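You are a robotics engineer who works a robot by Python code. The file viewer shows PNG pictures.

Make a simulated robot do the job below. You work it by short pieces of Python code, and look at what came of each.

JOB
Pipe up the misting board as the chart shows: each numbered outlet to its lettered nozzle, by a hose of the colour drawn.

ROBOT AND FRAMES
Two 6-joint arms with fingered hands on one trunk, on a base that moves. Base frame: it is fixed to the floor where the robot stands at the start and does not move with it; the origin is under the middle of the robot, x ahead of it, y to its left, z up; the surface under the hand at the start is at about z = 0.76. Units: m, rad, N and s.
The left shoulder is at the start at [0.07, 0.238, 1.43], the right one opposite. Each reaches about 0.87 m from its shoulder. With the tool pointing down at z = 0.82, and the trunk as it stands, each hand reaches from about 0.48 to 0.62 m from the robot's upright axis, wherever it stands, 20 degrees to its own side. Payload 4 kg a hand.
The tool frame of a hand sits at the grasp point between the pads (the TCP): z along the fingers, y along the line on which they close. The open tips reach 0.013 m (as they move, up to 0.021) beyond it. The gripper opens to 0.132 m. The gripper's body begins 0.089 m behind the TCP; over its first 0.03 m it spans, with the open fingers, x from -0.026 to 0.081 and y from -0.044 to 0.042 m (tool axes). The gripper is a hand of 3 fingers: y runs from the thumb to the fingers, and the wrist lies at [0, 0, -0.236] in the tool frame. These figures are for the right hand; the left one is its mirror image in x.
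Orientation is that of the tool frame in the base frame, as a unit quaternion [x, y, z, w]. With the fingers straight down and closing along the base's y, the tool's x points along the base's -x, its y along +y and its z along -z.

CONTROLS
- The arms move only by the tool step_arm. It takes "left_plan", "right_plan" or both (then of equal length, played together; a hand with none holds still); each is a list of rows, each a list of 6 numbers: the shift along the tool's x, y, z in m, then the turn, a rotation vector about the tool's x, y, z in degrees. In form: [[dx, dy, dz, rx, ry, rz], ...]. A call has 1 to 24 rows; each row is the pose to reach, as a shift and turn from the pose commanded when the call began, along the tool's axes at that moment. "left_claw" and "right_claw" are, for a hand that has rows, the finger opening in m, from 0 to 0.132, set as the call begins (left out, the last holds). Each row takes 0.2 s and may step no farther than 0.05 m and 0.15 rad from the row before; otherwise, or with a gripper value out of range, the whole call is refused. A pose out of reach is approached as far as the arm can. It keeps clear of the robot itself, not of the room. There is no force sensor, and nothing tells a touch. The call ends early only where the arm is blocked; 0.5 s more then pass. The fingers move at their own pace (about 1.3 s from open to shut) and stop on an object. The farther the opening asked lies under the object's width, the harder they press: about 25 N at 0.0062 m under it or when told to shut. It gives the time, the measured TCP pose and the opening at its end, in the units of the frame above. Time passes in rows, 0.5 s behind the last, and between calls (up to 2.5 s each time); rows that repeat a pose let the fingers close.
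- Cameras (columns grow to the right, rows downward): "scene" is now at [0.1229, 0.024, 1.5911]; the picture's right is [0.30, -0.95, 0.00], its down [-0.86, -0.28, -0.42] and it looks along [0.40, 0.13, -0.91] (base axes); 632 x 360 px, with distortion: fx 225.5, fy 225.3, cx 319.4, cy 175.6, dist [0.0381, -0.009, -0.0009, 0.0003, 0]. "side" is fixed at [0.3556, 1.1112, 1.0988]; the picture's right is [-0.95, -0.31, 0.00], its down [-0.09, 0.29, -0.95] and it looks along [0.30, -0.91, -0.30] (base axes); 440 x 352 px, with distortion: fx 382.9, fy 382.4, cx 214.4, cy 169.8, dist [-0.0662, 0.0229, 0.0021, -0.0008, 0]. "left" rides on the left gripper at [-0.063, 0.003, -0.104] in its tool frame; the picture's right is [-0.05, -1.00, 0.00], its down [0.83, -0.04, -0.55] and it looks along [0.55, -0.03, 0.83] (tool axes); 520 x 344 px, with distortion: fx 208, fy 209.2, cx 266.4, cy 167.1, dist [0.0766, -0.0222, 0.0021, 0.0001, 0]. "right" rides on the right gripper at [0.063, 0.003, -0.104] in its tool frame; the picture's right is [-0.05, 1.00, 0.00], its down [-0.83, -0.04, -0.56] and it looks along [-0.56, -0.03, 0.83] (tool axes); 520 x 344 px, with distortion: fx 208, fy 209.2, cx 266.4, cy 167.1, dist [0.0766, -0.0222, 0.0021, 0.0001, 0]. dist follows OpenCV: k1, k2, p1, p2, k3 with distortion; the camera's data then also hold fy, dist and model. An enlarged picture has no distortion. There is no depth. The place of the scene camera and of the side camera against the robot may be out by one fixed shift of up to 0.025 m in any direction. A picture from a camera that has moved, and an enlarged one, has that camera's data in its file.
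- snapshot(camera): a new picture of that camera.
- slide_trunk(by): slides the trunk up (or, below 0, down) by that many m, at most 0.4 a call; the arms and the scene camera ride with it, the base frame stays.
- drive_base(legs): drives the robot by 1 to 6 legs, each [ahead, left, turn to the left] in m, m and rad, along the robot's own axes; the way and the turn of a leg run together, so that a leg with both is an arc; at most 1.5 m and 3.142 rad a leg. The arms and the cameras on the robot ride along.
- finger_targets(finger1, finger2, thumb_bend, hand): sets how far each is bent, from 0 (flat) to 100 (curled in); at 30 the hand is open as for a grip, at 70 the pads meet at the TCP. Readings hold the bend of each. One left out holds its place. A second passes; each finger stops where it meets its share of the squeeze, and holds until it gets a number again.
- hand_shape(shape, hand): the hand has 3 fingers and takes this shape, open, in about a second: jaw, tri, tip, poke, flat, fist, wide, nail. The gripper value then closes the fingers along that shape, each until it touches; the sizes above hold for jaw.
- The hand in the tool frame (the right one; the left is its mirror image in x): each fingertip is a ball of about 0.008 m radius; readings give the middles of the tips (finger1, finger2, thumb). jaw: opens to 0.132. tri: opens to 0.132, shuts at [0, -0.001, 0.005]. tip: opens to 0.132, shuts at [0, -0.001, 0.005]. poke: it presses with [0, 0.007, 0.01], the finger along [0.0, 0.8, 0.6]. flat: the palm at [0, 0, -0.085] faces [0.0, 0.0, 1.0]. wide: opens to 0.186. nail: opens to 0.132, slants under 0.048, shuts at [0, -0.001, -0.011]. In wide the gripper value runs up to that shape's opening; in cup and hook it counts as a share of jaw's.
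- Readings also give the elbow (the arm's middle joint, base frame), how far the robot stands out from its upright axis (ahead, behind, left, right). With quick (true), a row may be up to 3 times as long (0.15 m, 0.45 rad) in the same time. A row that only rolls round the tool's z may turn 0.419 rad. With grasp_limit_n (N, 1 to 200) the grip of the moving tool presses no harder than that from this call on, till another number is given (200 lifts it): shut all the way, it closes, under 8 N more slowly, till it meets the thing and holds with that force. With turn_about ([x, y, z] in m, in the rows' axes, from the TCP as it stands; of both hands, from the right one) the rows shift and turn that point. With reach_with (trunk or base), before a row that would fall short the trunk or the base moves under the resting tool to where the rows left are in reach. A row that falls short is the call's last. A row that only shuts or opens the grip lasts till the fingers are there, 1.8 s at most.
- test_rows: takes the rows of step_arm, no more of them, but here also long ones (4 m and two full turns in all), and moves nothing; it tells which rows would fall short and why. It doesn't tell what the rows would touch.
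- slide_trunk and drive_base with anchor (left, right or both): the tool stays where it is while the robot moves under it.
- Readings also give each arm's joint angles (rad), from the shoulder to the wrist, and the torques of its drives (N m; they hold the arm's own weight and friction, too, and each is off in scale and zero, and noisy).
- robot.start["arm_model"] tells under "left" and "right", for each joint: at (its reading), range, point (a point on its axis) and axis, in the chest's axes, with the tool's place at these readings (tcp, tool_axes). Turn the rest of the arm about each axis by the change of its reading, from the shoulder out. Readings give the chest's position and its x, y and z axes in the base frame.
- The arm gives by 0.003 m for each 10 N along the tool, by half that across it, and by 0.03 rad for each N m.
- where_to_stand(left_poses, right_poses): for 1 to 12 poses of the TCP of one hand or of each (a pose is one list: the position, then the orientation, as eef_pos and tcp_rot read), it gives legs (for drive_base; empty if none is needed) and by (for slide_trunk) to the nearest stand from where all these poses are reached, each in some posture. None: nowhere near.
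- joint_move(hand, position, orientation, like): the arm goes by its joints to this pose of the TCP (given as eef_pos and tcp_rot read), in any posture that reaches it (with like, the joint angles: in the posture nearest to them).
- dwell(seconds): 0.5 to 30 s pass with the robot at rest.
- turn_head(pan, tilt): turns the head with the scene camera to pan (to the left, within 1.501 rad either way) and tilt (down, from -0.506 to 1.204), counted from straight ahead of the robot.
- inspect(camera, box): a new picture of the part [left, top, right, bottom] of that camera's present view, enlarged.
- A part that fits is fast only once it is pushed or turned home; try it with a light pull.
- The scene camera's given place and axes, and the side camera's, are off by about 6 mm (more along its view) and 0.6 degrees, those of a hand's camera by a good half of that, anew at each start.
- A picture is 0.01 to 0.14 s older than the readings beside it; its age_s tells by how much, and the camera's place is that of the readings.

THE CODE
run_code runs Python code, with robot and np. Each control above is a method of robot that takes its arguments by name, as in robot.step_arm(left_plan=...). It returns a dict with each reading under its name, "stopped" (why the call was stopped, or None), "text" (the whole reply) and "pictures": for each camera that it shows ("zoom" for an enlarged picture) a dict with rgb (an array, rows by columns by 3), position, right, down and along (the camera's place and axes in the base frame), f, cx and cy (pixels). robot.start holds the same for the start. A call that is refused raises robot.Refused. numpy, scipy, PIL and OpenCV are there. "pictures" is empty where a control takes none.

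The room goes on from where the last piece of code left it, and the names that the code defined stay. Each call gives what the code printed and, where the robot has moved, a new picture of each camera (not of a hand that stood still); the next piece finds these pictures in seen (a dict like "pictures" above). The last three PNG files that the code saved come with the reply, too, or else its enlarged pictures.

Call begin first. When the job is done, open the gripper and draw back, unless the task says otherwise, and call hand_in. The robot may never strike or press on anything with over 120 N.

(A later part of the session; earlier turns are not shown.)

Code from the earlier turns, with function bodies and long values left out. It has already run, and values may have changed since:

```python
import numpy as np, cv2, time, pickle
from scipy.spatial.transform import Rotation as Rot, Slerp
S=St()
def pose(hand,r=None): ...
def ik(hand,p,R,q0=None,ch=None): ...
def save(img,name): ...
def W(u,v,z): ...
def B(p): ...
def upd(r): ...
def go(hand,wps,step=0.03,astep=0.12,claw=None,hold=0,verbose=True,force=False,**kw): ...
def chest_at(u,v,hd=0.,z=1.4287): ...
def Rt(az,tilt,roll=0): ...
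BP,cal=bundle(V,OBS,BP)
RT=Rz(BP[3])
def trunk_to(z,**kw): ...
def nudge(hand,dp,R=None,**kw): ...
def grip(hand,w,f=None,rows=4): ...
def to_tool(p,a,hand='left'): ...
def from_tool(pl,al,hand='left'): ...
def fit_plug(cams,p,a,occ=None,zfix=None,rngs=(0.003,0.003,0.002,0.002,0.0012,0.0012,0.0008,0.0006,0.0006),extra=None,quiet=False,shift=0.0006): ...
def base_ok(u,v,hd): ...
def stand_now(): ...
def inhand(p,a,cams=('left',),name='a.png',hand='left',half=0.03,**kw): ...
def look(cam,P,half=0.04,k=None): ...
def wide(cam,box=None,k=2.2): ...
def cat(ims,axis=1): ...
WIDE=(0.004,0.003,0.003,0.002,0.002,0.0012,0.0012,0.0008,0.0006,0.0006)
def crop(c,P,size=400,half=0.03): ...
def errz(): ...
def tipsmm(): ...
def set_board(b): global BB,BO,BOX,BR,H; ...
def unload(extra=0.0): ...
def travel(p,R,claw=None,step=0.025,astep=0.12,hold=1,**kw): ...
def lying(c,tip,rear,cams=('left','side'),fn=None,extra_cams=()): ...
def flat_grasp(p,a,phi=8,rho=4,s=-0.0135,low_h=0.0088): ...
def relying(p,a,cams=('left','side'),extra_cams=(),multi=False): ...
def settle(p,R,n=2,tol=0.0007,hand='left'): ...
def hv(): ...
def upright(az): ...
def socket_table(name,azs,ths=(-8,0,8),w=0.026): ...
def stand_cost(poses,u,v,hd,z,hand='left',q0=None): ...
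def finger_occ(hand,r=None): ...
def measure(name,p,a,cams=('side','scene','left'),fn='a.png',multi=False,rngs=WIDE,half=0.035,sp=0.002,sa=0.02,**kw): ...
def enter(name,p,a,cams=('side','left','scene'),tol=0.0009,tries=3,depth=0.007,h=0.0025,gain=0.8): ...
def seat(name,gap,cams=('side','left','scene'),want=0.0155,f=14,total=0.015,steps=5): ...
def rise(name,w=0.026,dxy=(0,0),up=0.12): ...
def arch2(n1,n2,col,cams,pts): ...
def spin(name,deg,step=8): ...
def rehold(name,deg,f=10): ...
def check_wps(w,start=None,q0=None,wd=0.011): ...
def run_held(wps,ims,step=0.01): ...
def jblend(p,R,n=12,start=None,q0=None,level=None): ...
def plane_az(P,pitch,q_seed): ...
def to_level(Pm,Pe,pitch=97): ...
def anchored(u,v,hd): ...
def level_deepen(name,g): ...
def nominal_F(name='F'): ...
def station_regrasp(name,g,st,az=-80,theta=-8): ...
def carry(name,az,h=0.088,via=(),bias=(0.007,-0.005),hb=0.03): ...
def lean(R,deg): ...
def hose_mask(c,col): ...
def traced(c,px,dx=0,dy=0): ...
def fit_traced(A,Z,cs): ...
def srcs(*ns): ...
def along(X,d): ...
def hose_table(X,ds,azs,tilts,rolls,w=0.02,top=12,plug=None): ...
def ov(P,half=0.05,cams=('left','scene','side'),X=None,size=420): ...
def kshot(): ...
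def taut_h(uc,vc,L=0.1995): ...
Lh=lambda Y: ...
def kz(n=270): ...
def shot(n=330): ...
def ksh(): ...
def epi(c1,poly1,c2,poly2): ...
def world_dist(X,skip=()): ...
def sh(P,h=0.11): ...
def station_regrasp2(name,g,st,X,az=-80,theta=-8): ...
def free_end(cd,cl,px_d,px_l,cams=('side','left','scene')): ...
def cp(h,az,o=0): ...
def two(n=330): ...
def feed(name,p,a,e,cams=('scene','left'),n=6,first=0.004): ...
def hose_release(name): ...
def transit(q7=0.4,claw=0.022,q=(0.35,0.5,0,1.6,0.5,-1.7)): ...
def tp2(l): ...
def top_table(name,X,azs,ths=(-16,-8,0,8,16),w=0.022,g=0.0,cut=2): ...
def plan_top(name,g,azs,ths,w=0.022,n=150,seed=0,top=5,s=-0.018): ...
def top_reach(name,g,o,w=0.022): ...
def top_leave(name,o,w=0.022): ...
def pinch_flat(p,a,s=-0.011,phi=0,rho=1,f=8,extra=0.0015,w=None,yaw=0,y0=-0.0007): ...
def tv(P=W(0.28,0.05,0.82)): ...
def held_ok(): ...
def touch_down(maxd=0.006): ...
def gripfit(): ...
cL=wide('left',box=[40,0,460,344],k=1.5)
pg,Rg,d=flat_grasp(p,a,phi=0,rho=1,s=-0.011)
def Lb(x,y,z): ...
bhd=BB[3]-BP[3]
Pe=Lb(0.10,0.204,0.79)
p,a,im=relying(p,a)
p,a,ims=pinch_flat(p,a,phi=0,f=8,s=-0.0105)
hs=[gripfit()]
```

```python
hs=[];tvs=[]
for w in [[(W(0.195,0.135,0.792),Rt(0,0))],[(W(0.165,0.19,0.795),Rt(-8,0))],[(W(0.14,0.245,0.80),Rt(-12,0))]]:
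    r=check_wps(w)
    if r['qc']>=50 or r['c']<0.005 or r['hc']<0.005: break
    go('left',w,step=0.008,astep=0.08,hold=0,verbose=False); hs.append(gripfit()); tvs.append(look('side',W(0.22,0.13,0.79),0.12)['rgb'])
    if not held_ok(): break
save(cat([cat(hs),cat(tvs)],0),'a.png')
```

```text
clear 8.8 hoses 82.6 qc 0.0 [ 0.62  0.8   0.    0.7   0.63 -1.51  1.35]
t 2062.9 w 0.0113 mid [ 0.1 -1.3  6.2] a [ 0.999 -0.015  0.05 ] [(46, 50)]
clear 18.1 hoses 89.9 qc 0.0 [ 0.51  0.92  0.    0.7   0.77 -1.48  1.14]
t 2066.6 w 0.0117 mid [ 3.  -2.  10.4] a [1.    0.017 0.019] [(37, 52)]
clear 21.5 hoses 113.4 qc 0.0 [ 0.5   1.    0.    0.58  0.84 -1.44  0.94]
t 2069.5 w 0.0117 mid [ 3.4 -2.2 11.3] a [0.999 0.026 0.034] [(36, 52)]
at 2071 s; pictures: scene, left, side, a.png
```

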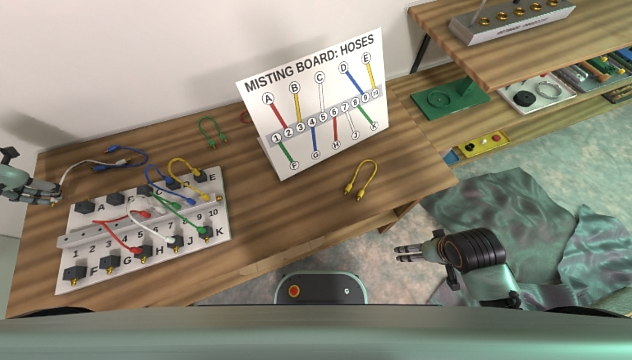

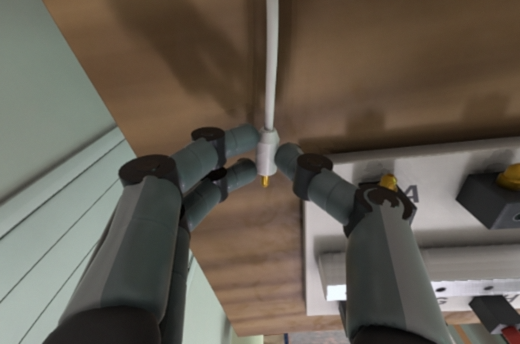

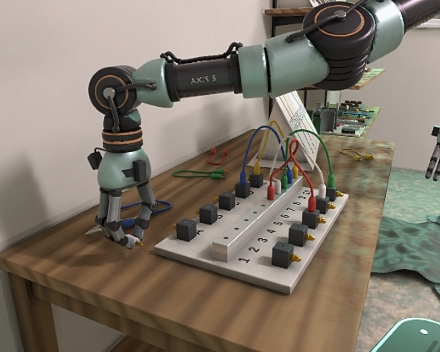

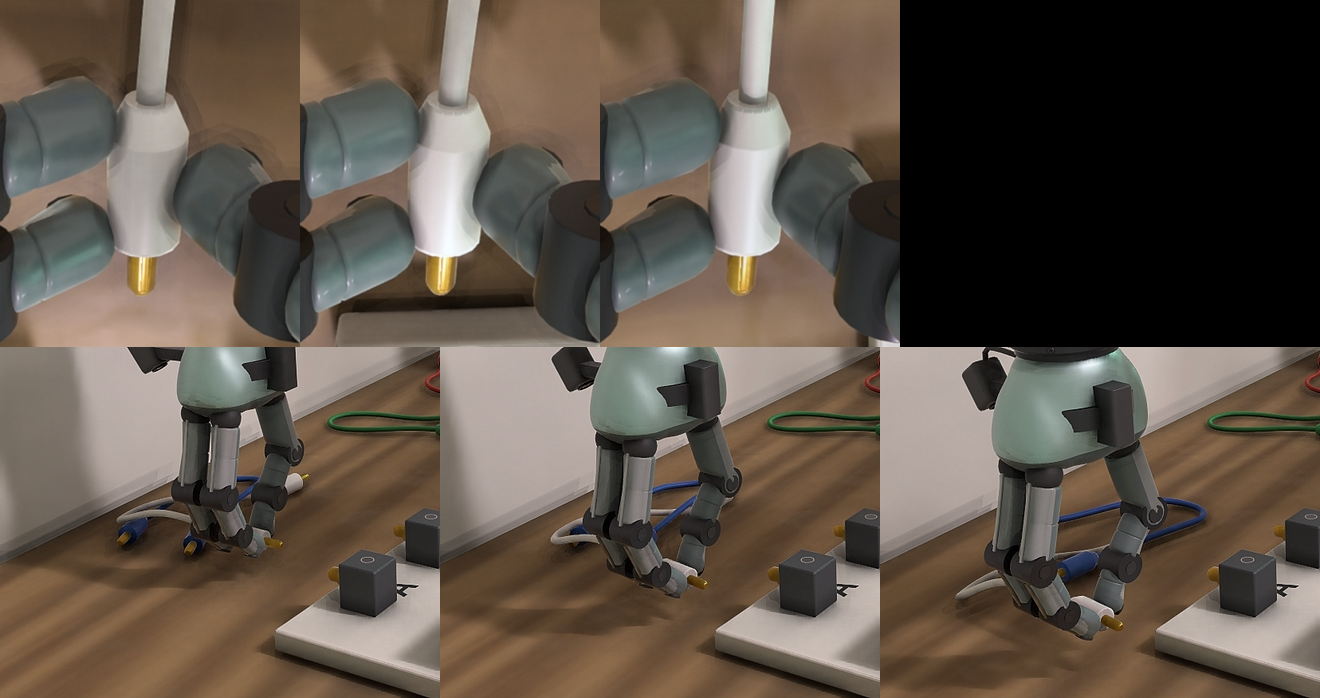

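```python
p,a=from_tool(S.pl,S.al); p,a=inhand(p,a,cams=('left','side','scene'),rngs=WIDE); print('mid',(S.pl-S.al*0.011)*1000)
save(cat([look('scene',W(0.24,0.14,0.77),0.13)['rgb'],look('left',Lb(0.11,0.208,0.776),0.05)['rgb']]),'b.png')
```

```text
plug B [0.1282 0.2457 0.7926] axis [-0.978  0.206 -0.031] inl [(33, 50), (39, 47), (40, 41)] shift [[0.4, -0.7], [0.8, -0.1]]
tool p [11.5 -1.6  7.8] a [0.9994 0.0006 0.036 ] theta 87.9 z at x=0: 7.3
tips s [-23.6   0.2 -11.5] r [13.5 14.1 12.8]
mid [ 0.5504 -1.5645  7.3618]
at 2071 s; pictures: a.png, b.png
```

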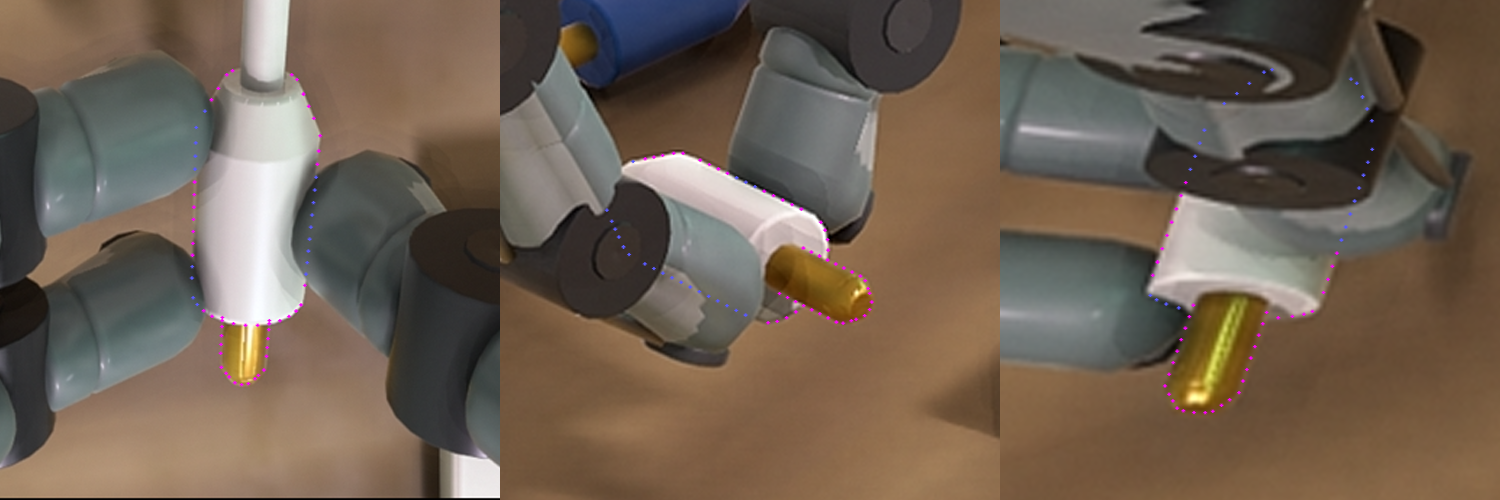

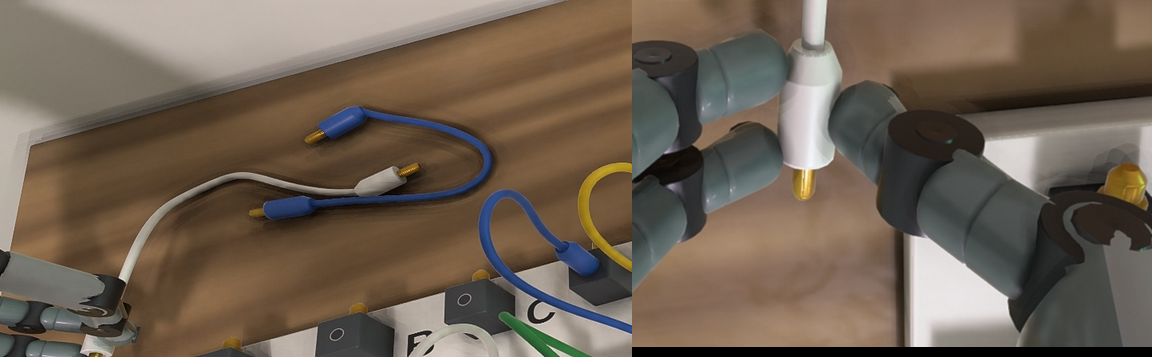

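```python
def edge_pose(xl=0.098,roll=10,tilt=-4,e=0.004,zin=0.0048):
    R0=Rt(bhd,tilt); ax=BR@np.array([1.,0,0]); R=Rot.from_rotvec(ax*np.radians(roll)).as_matrix()@R0
    if R[2,1]>0: R=Rot.from_rotvec(-ax*np.radians(roll)).as_matrix()@R0
    m=Lb(xl,0.208-e,0.7825); return m-R@np.array([0,-0.0015,zin]),R
Pe,Re=edge_pose(); print(B(Pe),np.round(Re.T@RT,2))
w=[(S.cmd['left'][0]+[0,0,0.004],S.cmd['left'][1]),(Pe+[0,0,0.016],Re),(Pe+[0,0,0.007],Re)]
r=check_wps(w)
go('left',w,step=0.006,astep=0.06,hold=2); print(settle(Pe+[0,0,0.007],Re))
E=np.array([Lb(x,0.208,0.7755) for x in np.arange(0.03,0.1195,0.004)]+[Lb(0.119,y,0.7755) for y in np.arange(0.16,0.2085,0.004)])
p,a=from_tool(S.pl,S.al)
save(ov(p,0.045,X=E,size=500),'a.png')
```

```text
[0.0936 0.2219 0.787 ] [[-1.    0.06  0.07]
 [ 0.05  0.98 -0.17]
 [-0.08 -0.17 -0.98]]
clear 6.2 hoses 136.2 qc 0.0 [ 0.3   1.06  0.    0.69  1.14 -1.54  1.11]
left B [0.0952 0.2217 0.7938] err mm [ 1.6 -0.2 -0.2] deg [-0.17 -0.09  0.1 ] w 0.0117 q [ 0.27  1.08  0.    0.72  1.17 -1.53  1.13]
[ 0.0949 -0.3732 -0.5551]
at 2075 s; pictures: scene, left, side, a.png
```

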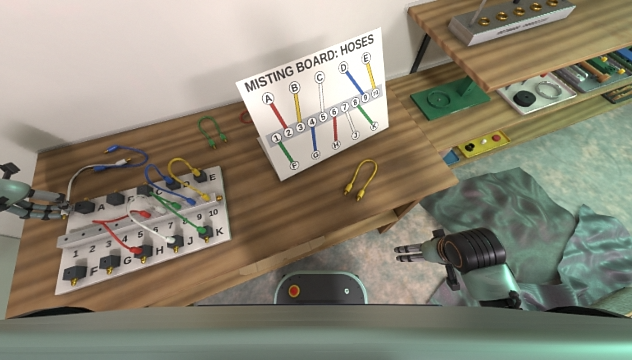

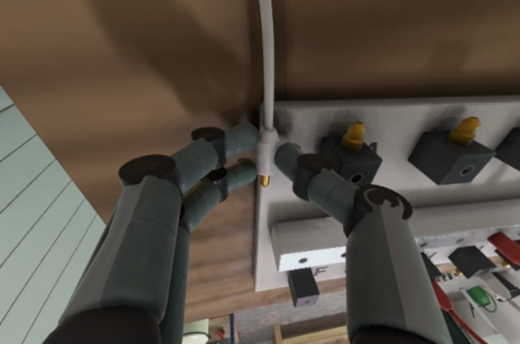

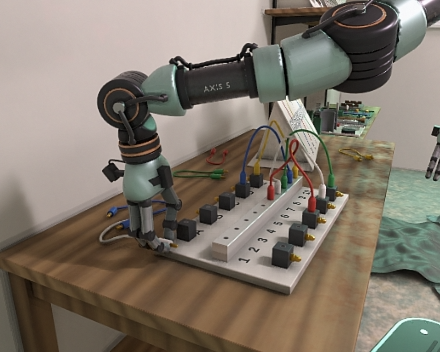

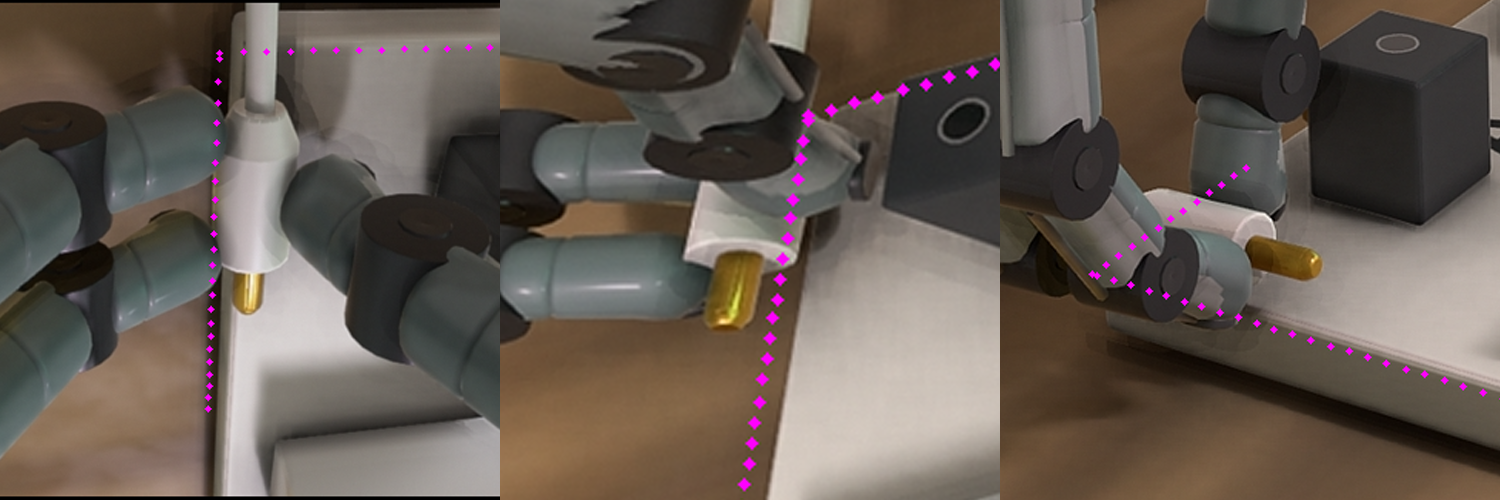

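```python
Pe,Re=edge_pose(e=0.007)
go('left',(Pe+[0,0,0.006],Re),step=0.003,hold=2,verbose=False); print(settle(Pe+[0,0,0.006],Re))
def sidev(): return crop(look('side',Lb(0.098,0.201,0.785),0.025),Lb(0.098,0.201,0.785),347,0.025)
hs=[cat([hv(),sidev()],0)]; e0=errz()
for k in range(7):
    nudge('left',[0,0,-0.0015],step=0.0015,hold=2,verbose=False); dz=pose('left')[0][2]-Pe[2]
    print('above goal',round(dz*1000,1),'lag',round((errz()-e0)*1000,1),S.r['left_width'],tipsmm())
    if k>=1: hs.append(cat([hv(),sidev()],0))
    if dz<0.0002 or errz()-e0>0.005: break
save(cat(hs),'a.png')
```

```text
[-1.3077  1.3922 -0.5551]
above goal 3.9 lag 0.0 0.0117 [[-12.0, 11.7, 4.5], [11.8, 12.3, 5.1], [0.2, -13.9, 3.9]]
above goal 3.5 lag 1.1 0.0117 [[-12.0, 11.7, 4.5], [11.8, 12.3, 5.1], [0.2, -13.9, 3.9]]
above goal 2.5 lag 1.6 0.0107 [[-12.5, 11.8, 3.8], [12.0, 10.6, 5.4], [-0.3, -14.2, 4.4]]
above goal 2.3 lag 2.9 0.0107 [[-12.3, 11.0, 3.7], [12.0, 10.6, 5.4], [0.2, -15.8, 4.0]]
above goal 2.1 lag 4.2 0.0107 [[-12.3, 11.0, 3.7], [12.0, 10.6, 5.4], [0.2, -15.8, 4.0]]
above goal 1.1 lag 4.7 0.0108 [[-12.3, 11.0, 3.7], [12.0, 10.6, 5.4], [0.2, -15.8, 4.0]]
above goal 0.6 lag 5.7 0.0118 [[-12.3, 11.0, 3.7], [12.6, 10.8, 3.9], [0.2, -15.8, 4.0]]
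at 2083 s; pictures: scene, left, side
```

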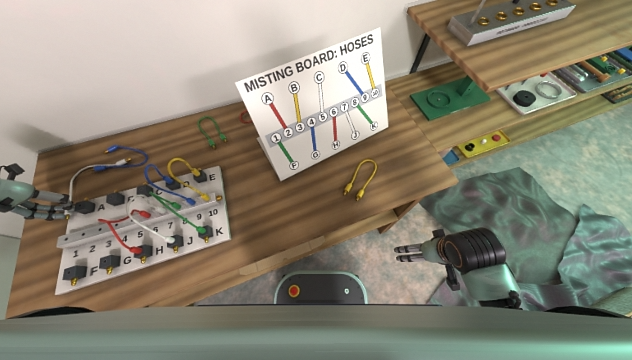

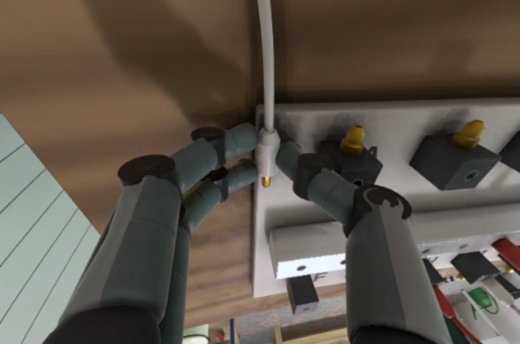

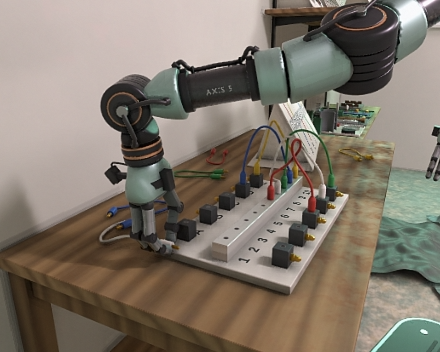

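```python
save(cat([hs[0],hs[2],hs[4],hs[-1]]),'b.png')
unload(); nudge('left',[0,0,0.006],step=0.003,hold=2,verbose=False)
p,a=from_tool(S.pl-np.array([0,0,0.0015]),S.al); p,a=inhand(p,a,cams=('left','side','scene'),rngs=WIDE); print('mid',(S.pl-S.al*0.011)*1000,S.r['left_width'],tipsmm())
```

```text
plug B [0.0792 0.2161 0.7873] axis [-0.999  0.023  0.029] inl [(36, 51), (38, 39), (41, 43)] shift [[0.3, -0.4], [0.1, -0.1]]
tool p [11.2 -1.8  7.3] a [ 0.9985 -0.0301  0.0459] theta 87.4 z at x=0: 6.8
tips s [-23.9   0.9 -11.2] r [13.5 13.1 13.1]
mid [ 0.2261 -1.4982  6.7802] 0.011 [[-12.2, 12.3, 4.4], [12.6, 10.8, 3.9], [-0.2, -14.3, 4.0]]
at 2084 s; pictures: scene, left, side, b.png, a.png
```

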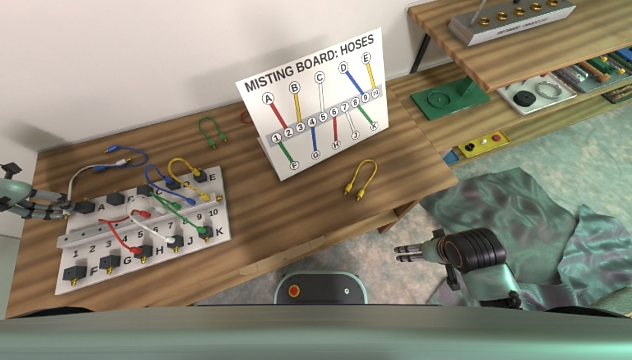

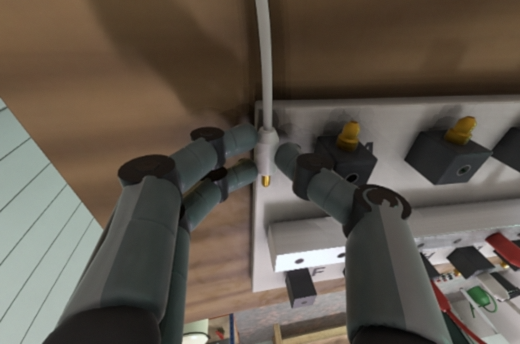

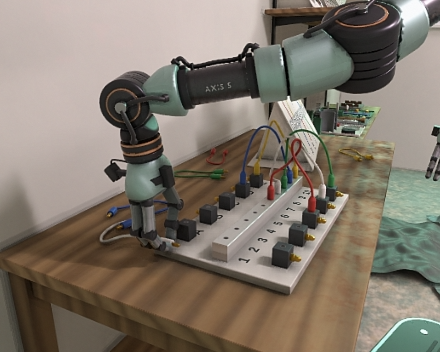

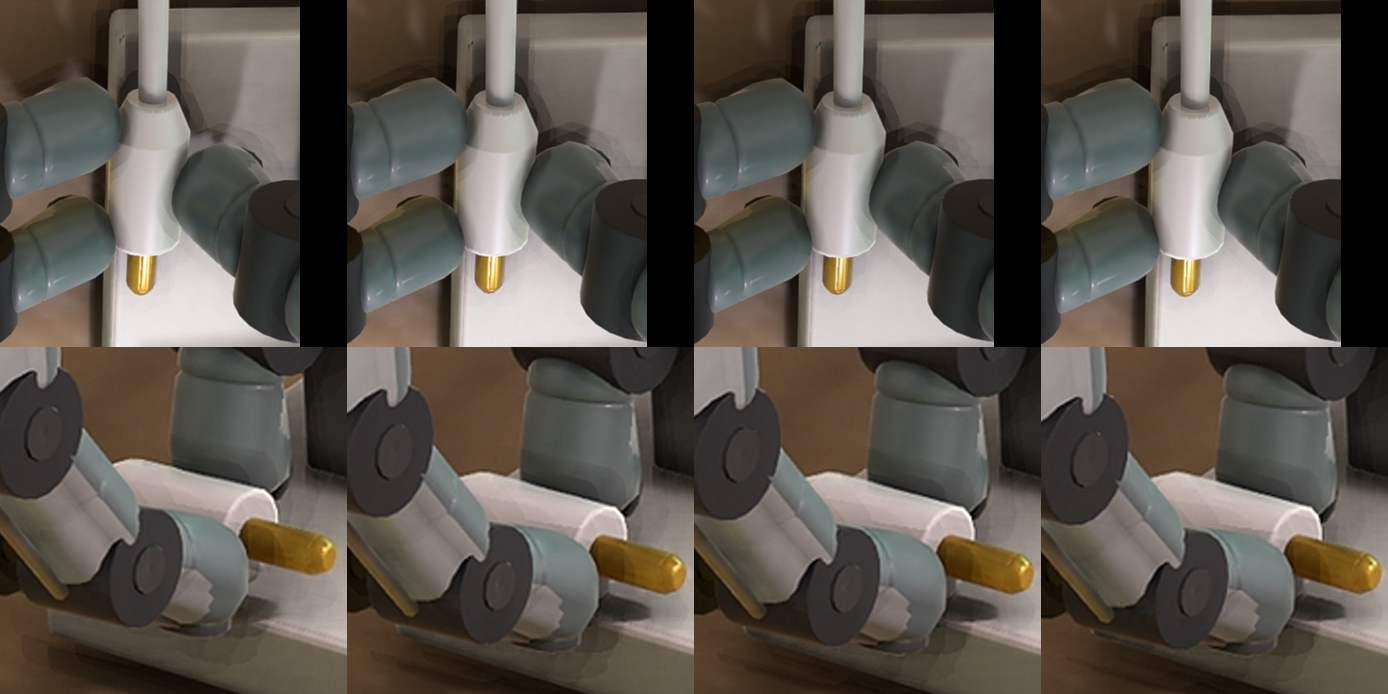

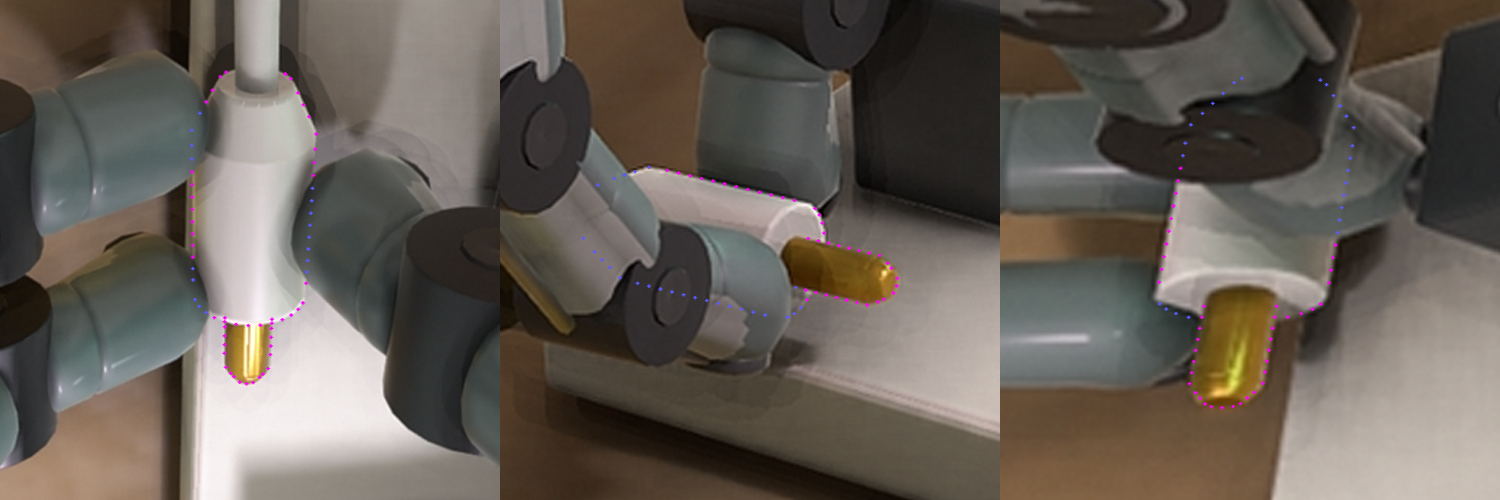

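```python
go('left',(Pe+[0,0,0.0022],Re),step=0.002,hold=3,verbose=False); print(settle(Pe+[0,0,0.002],Re),errz())
hs=[cat([hv(),sidev()],0)]
grip('left',0.0165,rows=5); hs.append(cat([hv(),sidev()],0))
for k in range(4):
    nudge('left',[0,0,-0.0013],step=0.0015,hold=2,verbose=False); dz=pose('left')[0][2]-Pe[2]
    print('above goal',round(dz*1000,1),'lag',round(errz()*1000,1),S.r['left_width'],tipsmm())
    if dz<-0.0003 or errz()>0.003: break
hs.append(cat([hv(),sidev()],0))
grip('left',0,f=8,rows=7); hs.append(cat([hv(),sidev()],0))
save(cat(hs),'b.png')
p,a=from_tool(S.pl-np.array([0,0,0.002]),S.al); p,a=inhand(p,a,cams=('left','side','scene'),rngs=WIDE); print('mid',(S.pl-S.al*0.011)*1000,S.r['left_width'],tipsmm())
```

```text
[-0.2317 -0.4738  0.6449] 0.001876765933840896
grip 0.0164 [65.0, 65.0, 65.0] [[-12.0, 16.0, 4.9], [12.5, 15.3, 5.1], [-0.2, -16.9, 4.3]]
above goal 1.2 lag 1.8 0.0166 [[-12.0, 16.0, 4.9], [12.5, 15.3, 5.1], [-0.2, -16.9, 4.3]]
above goal 1.1 lag 3.0 0.0163 [[-12.0, 16.0, 4.9], [12.5, 15.3, 5.1], [-0.2, -16.9, 4.3]]
above goal 1.3 lag 4.5 0.016 [[-12.0, 16.0, 4.9], [12.5, 15.3, 5.1], [-0.2, -16.9, 4.3]]
grip 0.0101 [68.0, 68.0, 66.0] [[-12.1, 12.0, 4.8], [12.3, 12.2, 4.8], [0.1, -15.2, 4.9]]
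plug B [0.0835 0.2156 0.785 ] axis [-0.997  0.028  0.07 ] inl [(46, 59), (41, 42), (38, 43)] shift [[0.0, -0.4], [0.7, -0.5]]
tool p [ 9.9 -1.8  2.8] a [ 0.9994 -0.0334  0.0023] theta 89.9 z at x=0: 2.8
tips s [-22.5   1.9  -9.4] r [13.2 14.2 13.9]
mid [-1.0713 -1.4254  2.8194] 0.0101 [[-12.1, 12.0, 4.8], [12.3, 12.2, 4.8], [0.1, -15.2, 4.9]]
at 2093 s; pictures: scene, left, side, b.png, a.png
```

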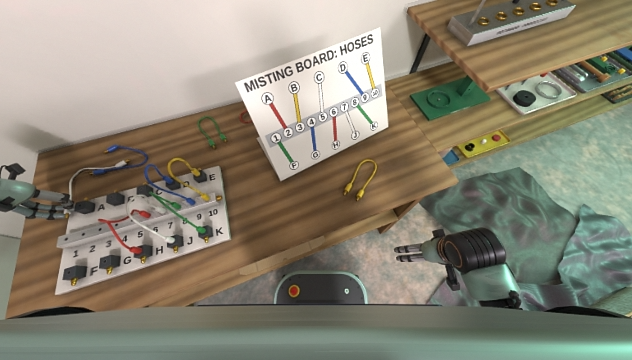

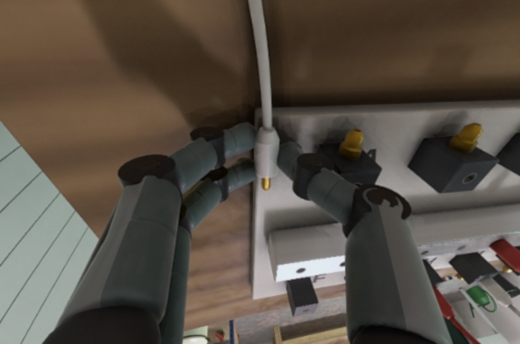

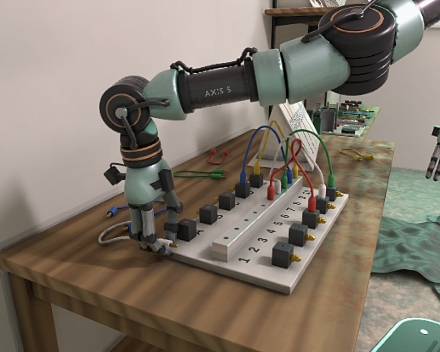

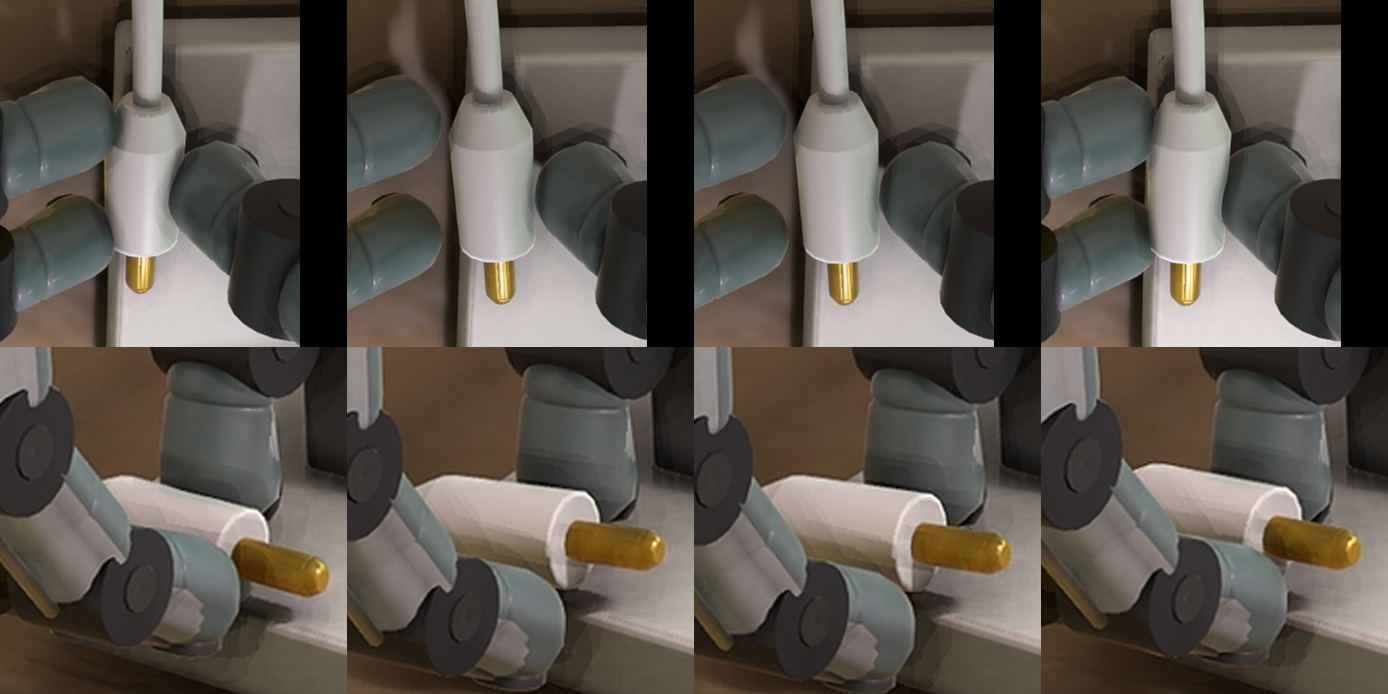

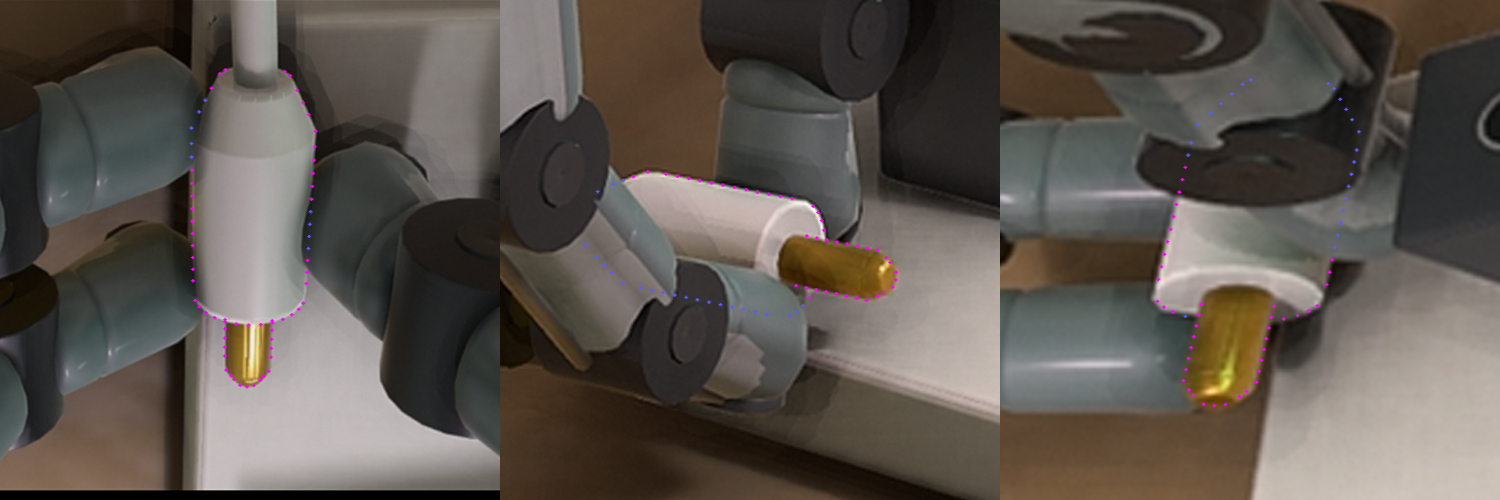

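```python
def gripfit(cams=('left','side')):
    p_,a_=from_tool(S.pl,S.al); oc=finger_occ('left'); cl=[look(k,p_-a_*0.008,0.03) for k in cams]
    p_,a_=fit_plug(cl,p_,a_,occ=oc,rngs=WIDE[2:],quiet=True); pl,al=to_tool(p_,a_)
    print('t',S.r['t'],'w',S.r['left_width'],'mid',np.round((pl-al*0.011)*1000,1),'a',np.round(al,3),S.inl); return hv()
unload(); nudge('left',[0,0,0.008],step=0.003,hold=1,verbose=False); hs=[gripfit()]
for w in [[(W(0.135,0.25,0.80),Rt(-10,10))],[(W(0.15,0.24,0.805),Rt(-12,38))]]:
    r=check_wps(w)
    if r['qc']>=50 or r['c']<0.003 or r['hc']<0.005: break
    go('left',w,step=0.008,astep=0.08,hold=1,verbose=False); hs.append(gripfit())
upd(robot.dwell(seconds=3)); hs.append(gripfit())
save(cat([cat(hs),tv(W(0.2,0.2,0.82))],0),'a.png')
```

```text
t 2094.1 w 0.0099 mid [-0.3 -1.3  4. ] a [ 0.999 -0.03  -0.011] [(39, 56), (40, 44)]
clear 8.8 hoses 158.7 qc 0.0 [ 0.05  1.16  0.    0.89  1.29 -1.2   1.11]
t 2096.1 w 0.0099 mid [-0.9 -1.2  3.2] a [ 0.999 -0.038 -0.004] [(47, 56), (41, 46)]
clear 22.8 hoses 192.1 qc 51.4 [-0.81  1.49  0.    1.14  2.86 -0.35  0.3 ]
t 2099.1 w 0.0099 mid [-0.9 -1.2  3.2] a [ 0.999 -0.038 -0.005] [(47, 56), (43, 46)]
at 2099 s; pictures: scene, left, side, a.png
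```

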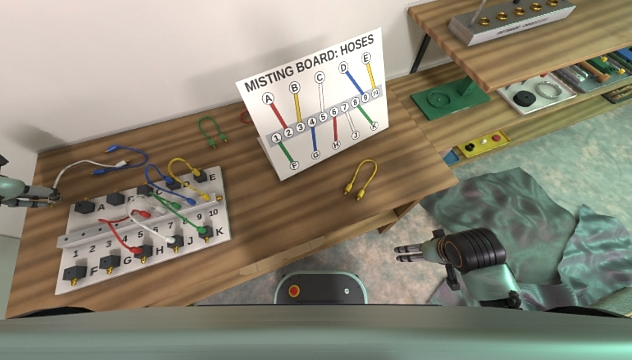

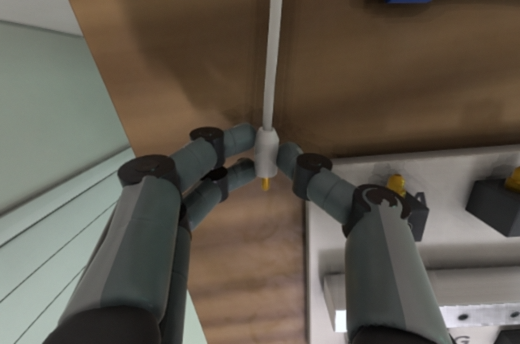

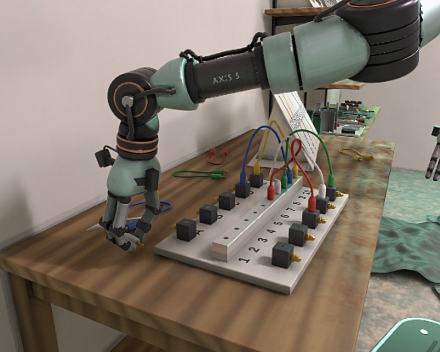

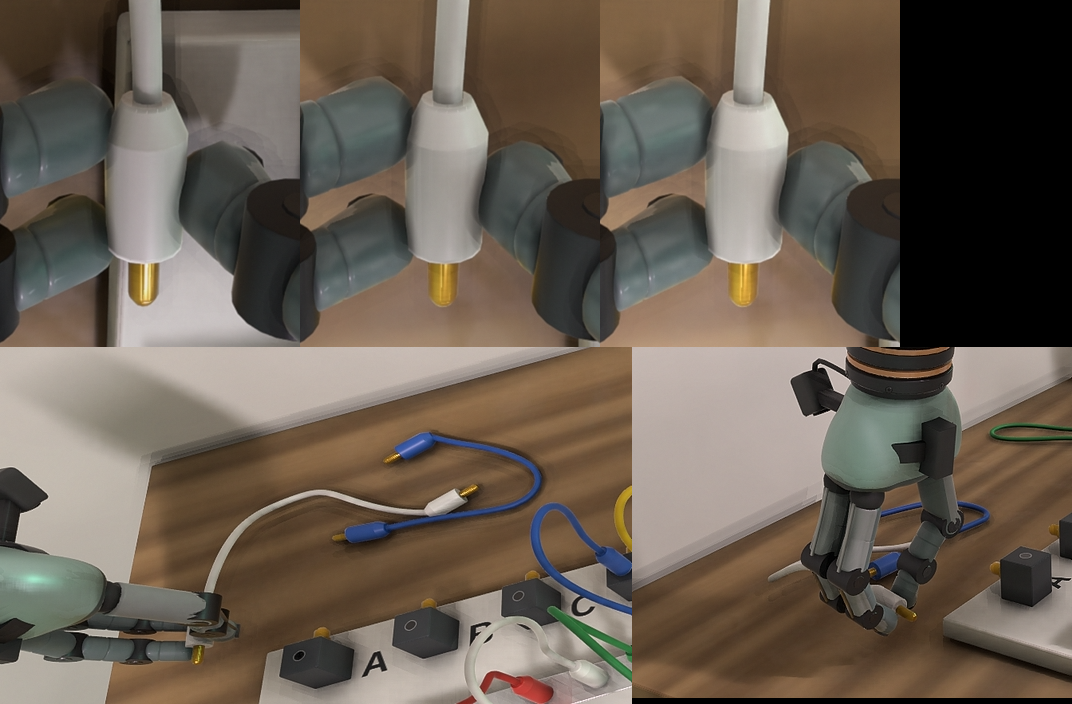

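```python
p0,R0=S.cmd['left']
def plane_az2(P,pitch,seed,ch):
    best=None
    for az in np.arange(-40,50,4.):
        q,e,m=ik('left',P,Rt(az,pitch),seed,ch)
        if e<0.001 and (best is None or abs(q[4])<best[0]): best=(abs(q[4]),az,q)
    return best
for st in [(-0.48,-0.10,-10,1.24),(-0.48,-0.05,-10,1.24),(-0.48,-0.10,0,1.24),(-0.48,0.0,-10,1.24),(-0.48,0.0,0,1.24)]:
    ch=chest_at(*st); c,qs=stand_cost([(p0,R0)],*st); print(st,round(c,2),np.round(qs[0],2),base_ok(*st[:3]))
    for P_,pit,seed in [(W(0.16,0.24,0.815),45,[-0.3,0.2,0,1.8,0,-0.9,1.6]),(W(0.15,0.22,0.87),70,[-0.3,0.2,0,1.8,0,-0.2,1.6]),(W(0.14,0.21,0.92),90,[-0.3,0.2,0,1.6,0,0.5,1.6])]:
        b=plane_az2(P_,pit,seed,ch); print('   ',pit,None if b is None else (b[1],np.round(b[2],2)))
```

```text
(-0.48, -0.1, -10, 1.24) 0.0 [ 0.34  0.56  0.    1.41  0.56 -1.6   1.48] True
    45 (np.float64(20.0), array([ 0.03,  0.44,  0.  ,  1.74, -0.01, -1.11,  2.24]))
    70 (np.float64(-8.0), array([-0.3 ,  0.74,  0.  ,  1.83,  0.03, -0.32,  2.29]))
    90 (np.float64(-28.0), array([-0.32,  0.84,  0.  ,  1.62,  0.05,  0.4 ,  2.31]))
(-0.48, -0.05, -10, 1.24) 0.0 [ 0.35  0.45  0.    1.46  0.44 -1.65  1.52] True
    45 (np.float64(12.0), array([ 0.02,  0.35,  0.  ,  1.78, -0.  , -1.09,  2.08]))
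    70 (np.float64(-4.0), array([-0.23,  0.49,  0.  ,  1.9 , -0.07, -0.48,  2.15]))
    90 (np.float64(-24.0), array([-0.3 ,  0.68,  0.  ,  1.75, -0.04,  0.21,  2.25]))
(-0.48, -0.1, 0, 1.24) 0.0 [ 0.55  0.27  0.    1.22  0.28 -1.62  1.31] True
    45 (np.float64(12.0), array([ 0.19,  0.2 ,  0.  ,  1.61,  0.03, -1.04,  1.82]))
    70 (np.float64(4.0), array([-0.04,  0.24,  0.  ,  1.77,  0.02, -0.52,  1.81]))
    90 (np.float64(0.0), array([-0.12,  0.25,  0.  ,  1.76, -0.39, -0.08,  2.21]))
(-0.48, 0.0, -10, 1.24) 0.0 [ 0.37  0.32  0.    1.49  0.31 -1.69  1.55] True
    45 (np.float64(4.0), array([ 0.03,  0.26,  0.  ,  1.8 ,  0.02, -1.07,  1.91]))
    70 (np.float64(-8.0), array([-0.2 ,  0.34,  0.  ,  1.91,  0.04, -0.5 ,  1.88]))
    90 (np.float64(-20.0), array([-0.27,  0.46,  0.  ,  1.83, -0.68,  0.07,  2.69]))
(-0.48, 0.0, 0, 1.24) 0.01 [ 0.53  0.05  0.    1.3   0.08 -1.66  1.39] True
    45 (np.float64(0.0), array([ 0.18,  0.01,  0.  ,  1.65,  0.01, -1.04,  1.57]))
    70 (np.float64(0.0), array([-0.04, -0.06,  0.  ,  1.8 , -0.04, -0.54,  1.55]))
    90 (np.float64(0.0), array([-0.12, -0.09,  0.  ,  1.78,  0.11, -0.1 ,  1.37]))
at 2099 s; pictures: none, as the robot has not moved
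```

```python
print(B(pose('right')[0]))
anchored(-0.485,-0.06,0); hs=[gripfit()]
P_=W(0.15,0.245,0.812); b=plane_az2(P_,42,[-0.3,0.2,0,1.8,0,-0.9,1.6],None); print(b[1])
w=[(P_,Rt(b[1]-6,42))]; r=check_wps(w)
if r['qc']<50 and r['c']>0.003: go('left',w,step=0.008,astep=0.08,hold=1,verbose=False); hs.append(gripfit())
upd(robot.dwell(seconds=3)); hs.append(gripfit())
save(cat([cat(hs),tv(W(0.2,0.2,0.82))],0),'a.png')
```

```text
[-0.3565 -0.6725  0.731 ]
stopped in leg 2: the robot was blocked (the scanner: something stands in an arm's way); the commanded pose is now the measured one [-0.484 -0.057  0.374  1.236] [0.1338 0.2525 0.7994] [ 0.57  0.18  0.    1.24  0.19 -1.64  1.35]
t 2111.4 w 0.01 mid [-1.  -1.1  3.2] a [ 0.999 -0.034 -0.034] [(44, 56), (40, 45)]
8.0
clear 23.8 hoses 172.0 qc 0.0 [ 0.21  0.18  0.    1.62  0.15 -1.1   1.61]
t 2113.6 w 0.01 mid [-0.9 -1.2  3.6] a [ 0.998 -0.02  -0.066] [(49, 57), (16, 17)]
t 2118.7 w 0.01 mid [-1.2 -1.2  3.6] a [ 0.992  0.003 -0.125] [(47, 56), (14, 15)]
at 2121 s; pictures: scene, right, left, side, a.png
```

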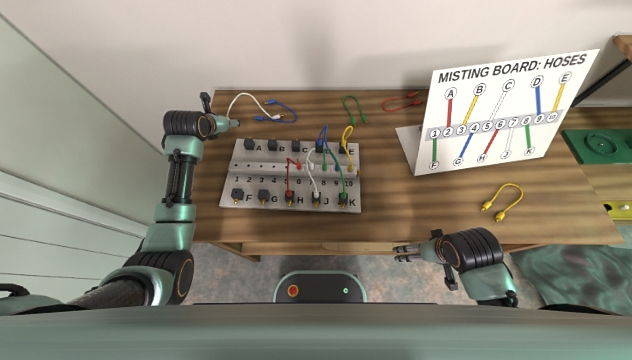

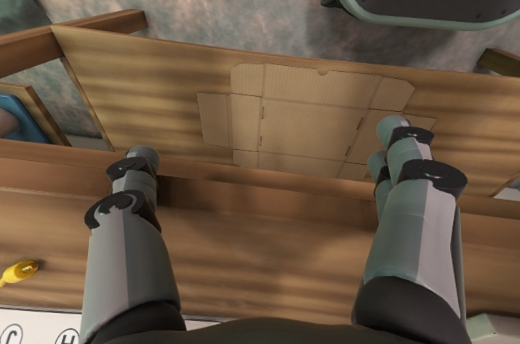

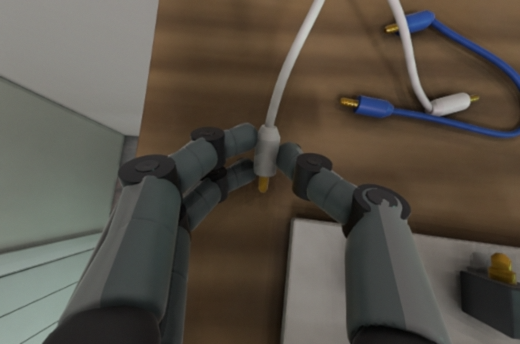

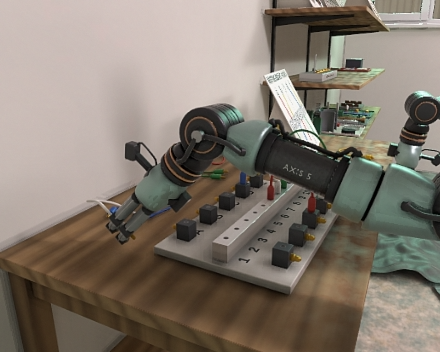

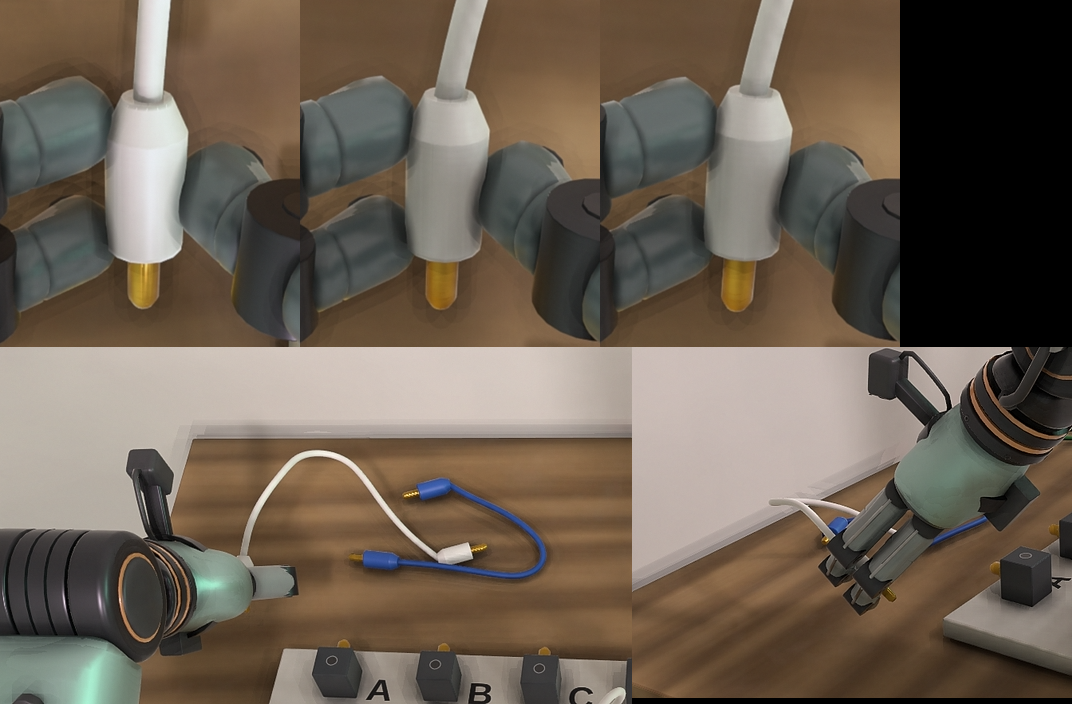

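```python
hs=[hv()]
w=[(W(0.175,0.165,0.825),Rt(-8,42))]; r=check_wps(w)
if r['qc']<50 and r['c']>0.003: go('left',w,step=0.012,astep=0.08,hold=1,verbose=False); hs.append(gripfit(('left',)))
pr,Rr=pose('right'); print('right',B(pr),clearance(pr,Rr,sp=hand_spheres(max(0,S.r['right_width']),'right')))
save(cat([cat(hs),tv(W(0.22,0.15,0.82))],0),'a.png')
```

```text
clear 32.6 hoses 122.4 qc 0.0 [ 0.3   0.02  0.    1.55  0.13 -1.13  1.42]
t 2124.4 w 0.0091 mid [-1.6 -1.2  3.7] a [ 0.989  0.028 -0.145] [(50, 59)]
right [-0.2384 -0.3523  0.7294] (np.float64(-0.049999135086651436), 14)
at 2124 s; pictures: scene, left, side, a.png
```

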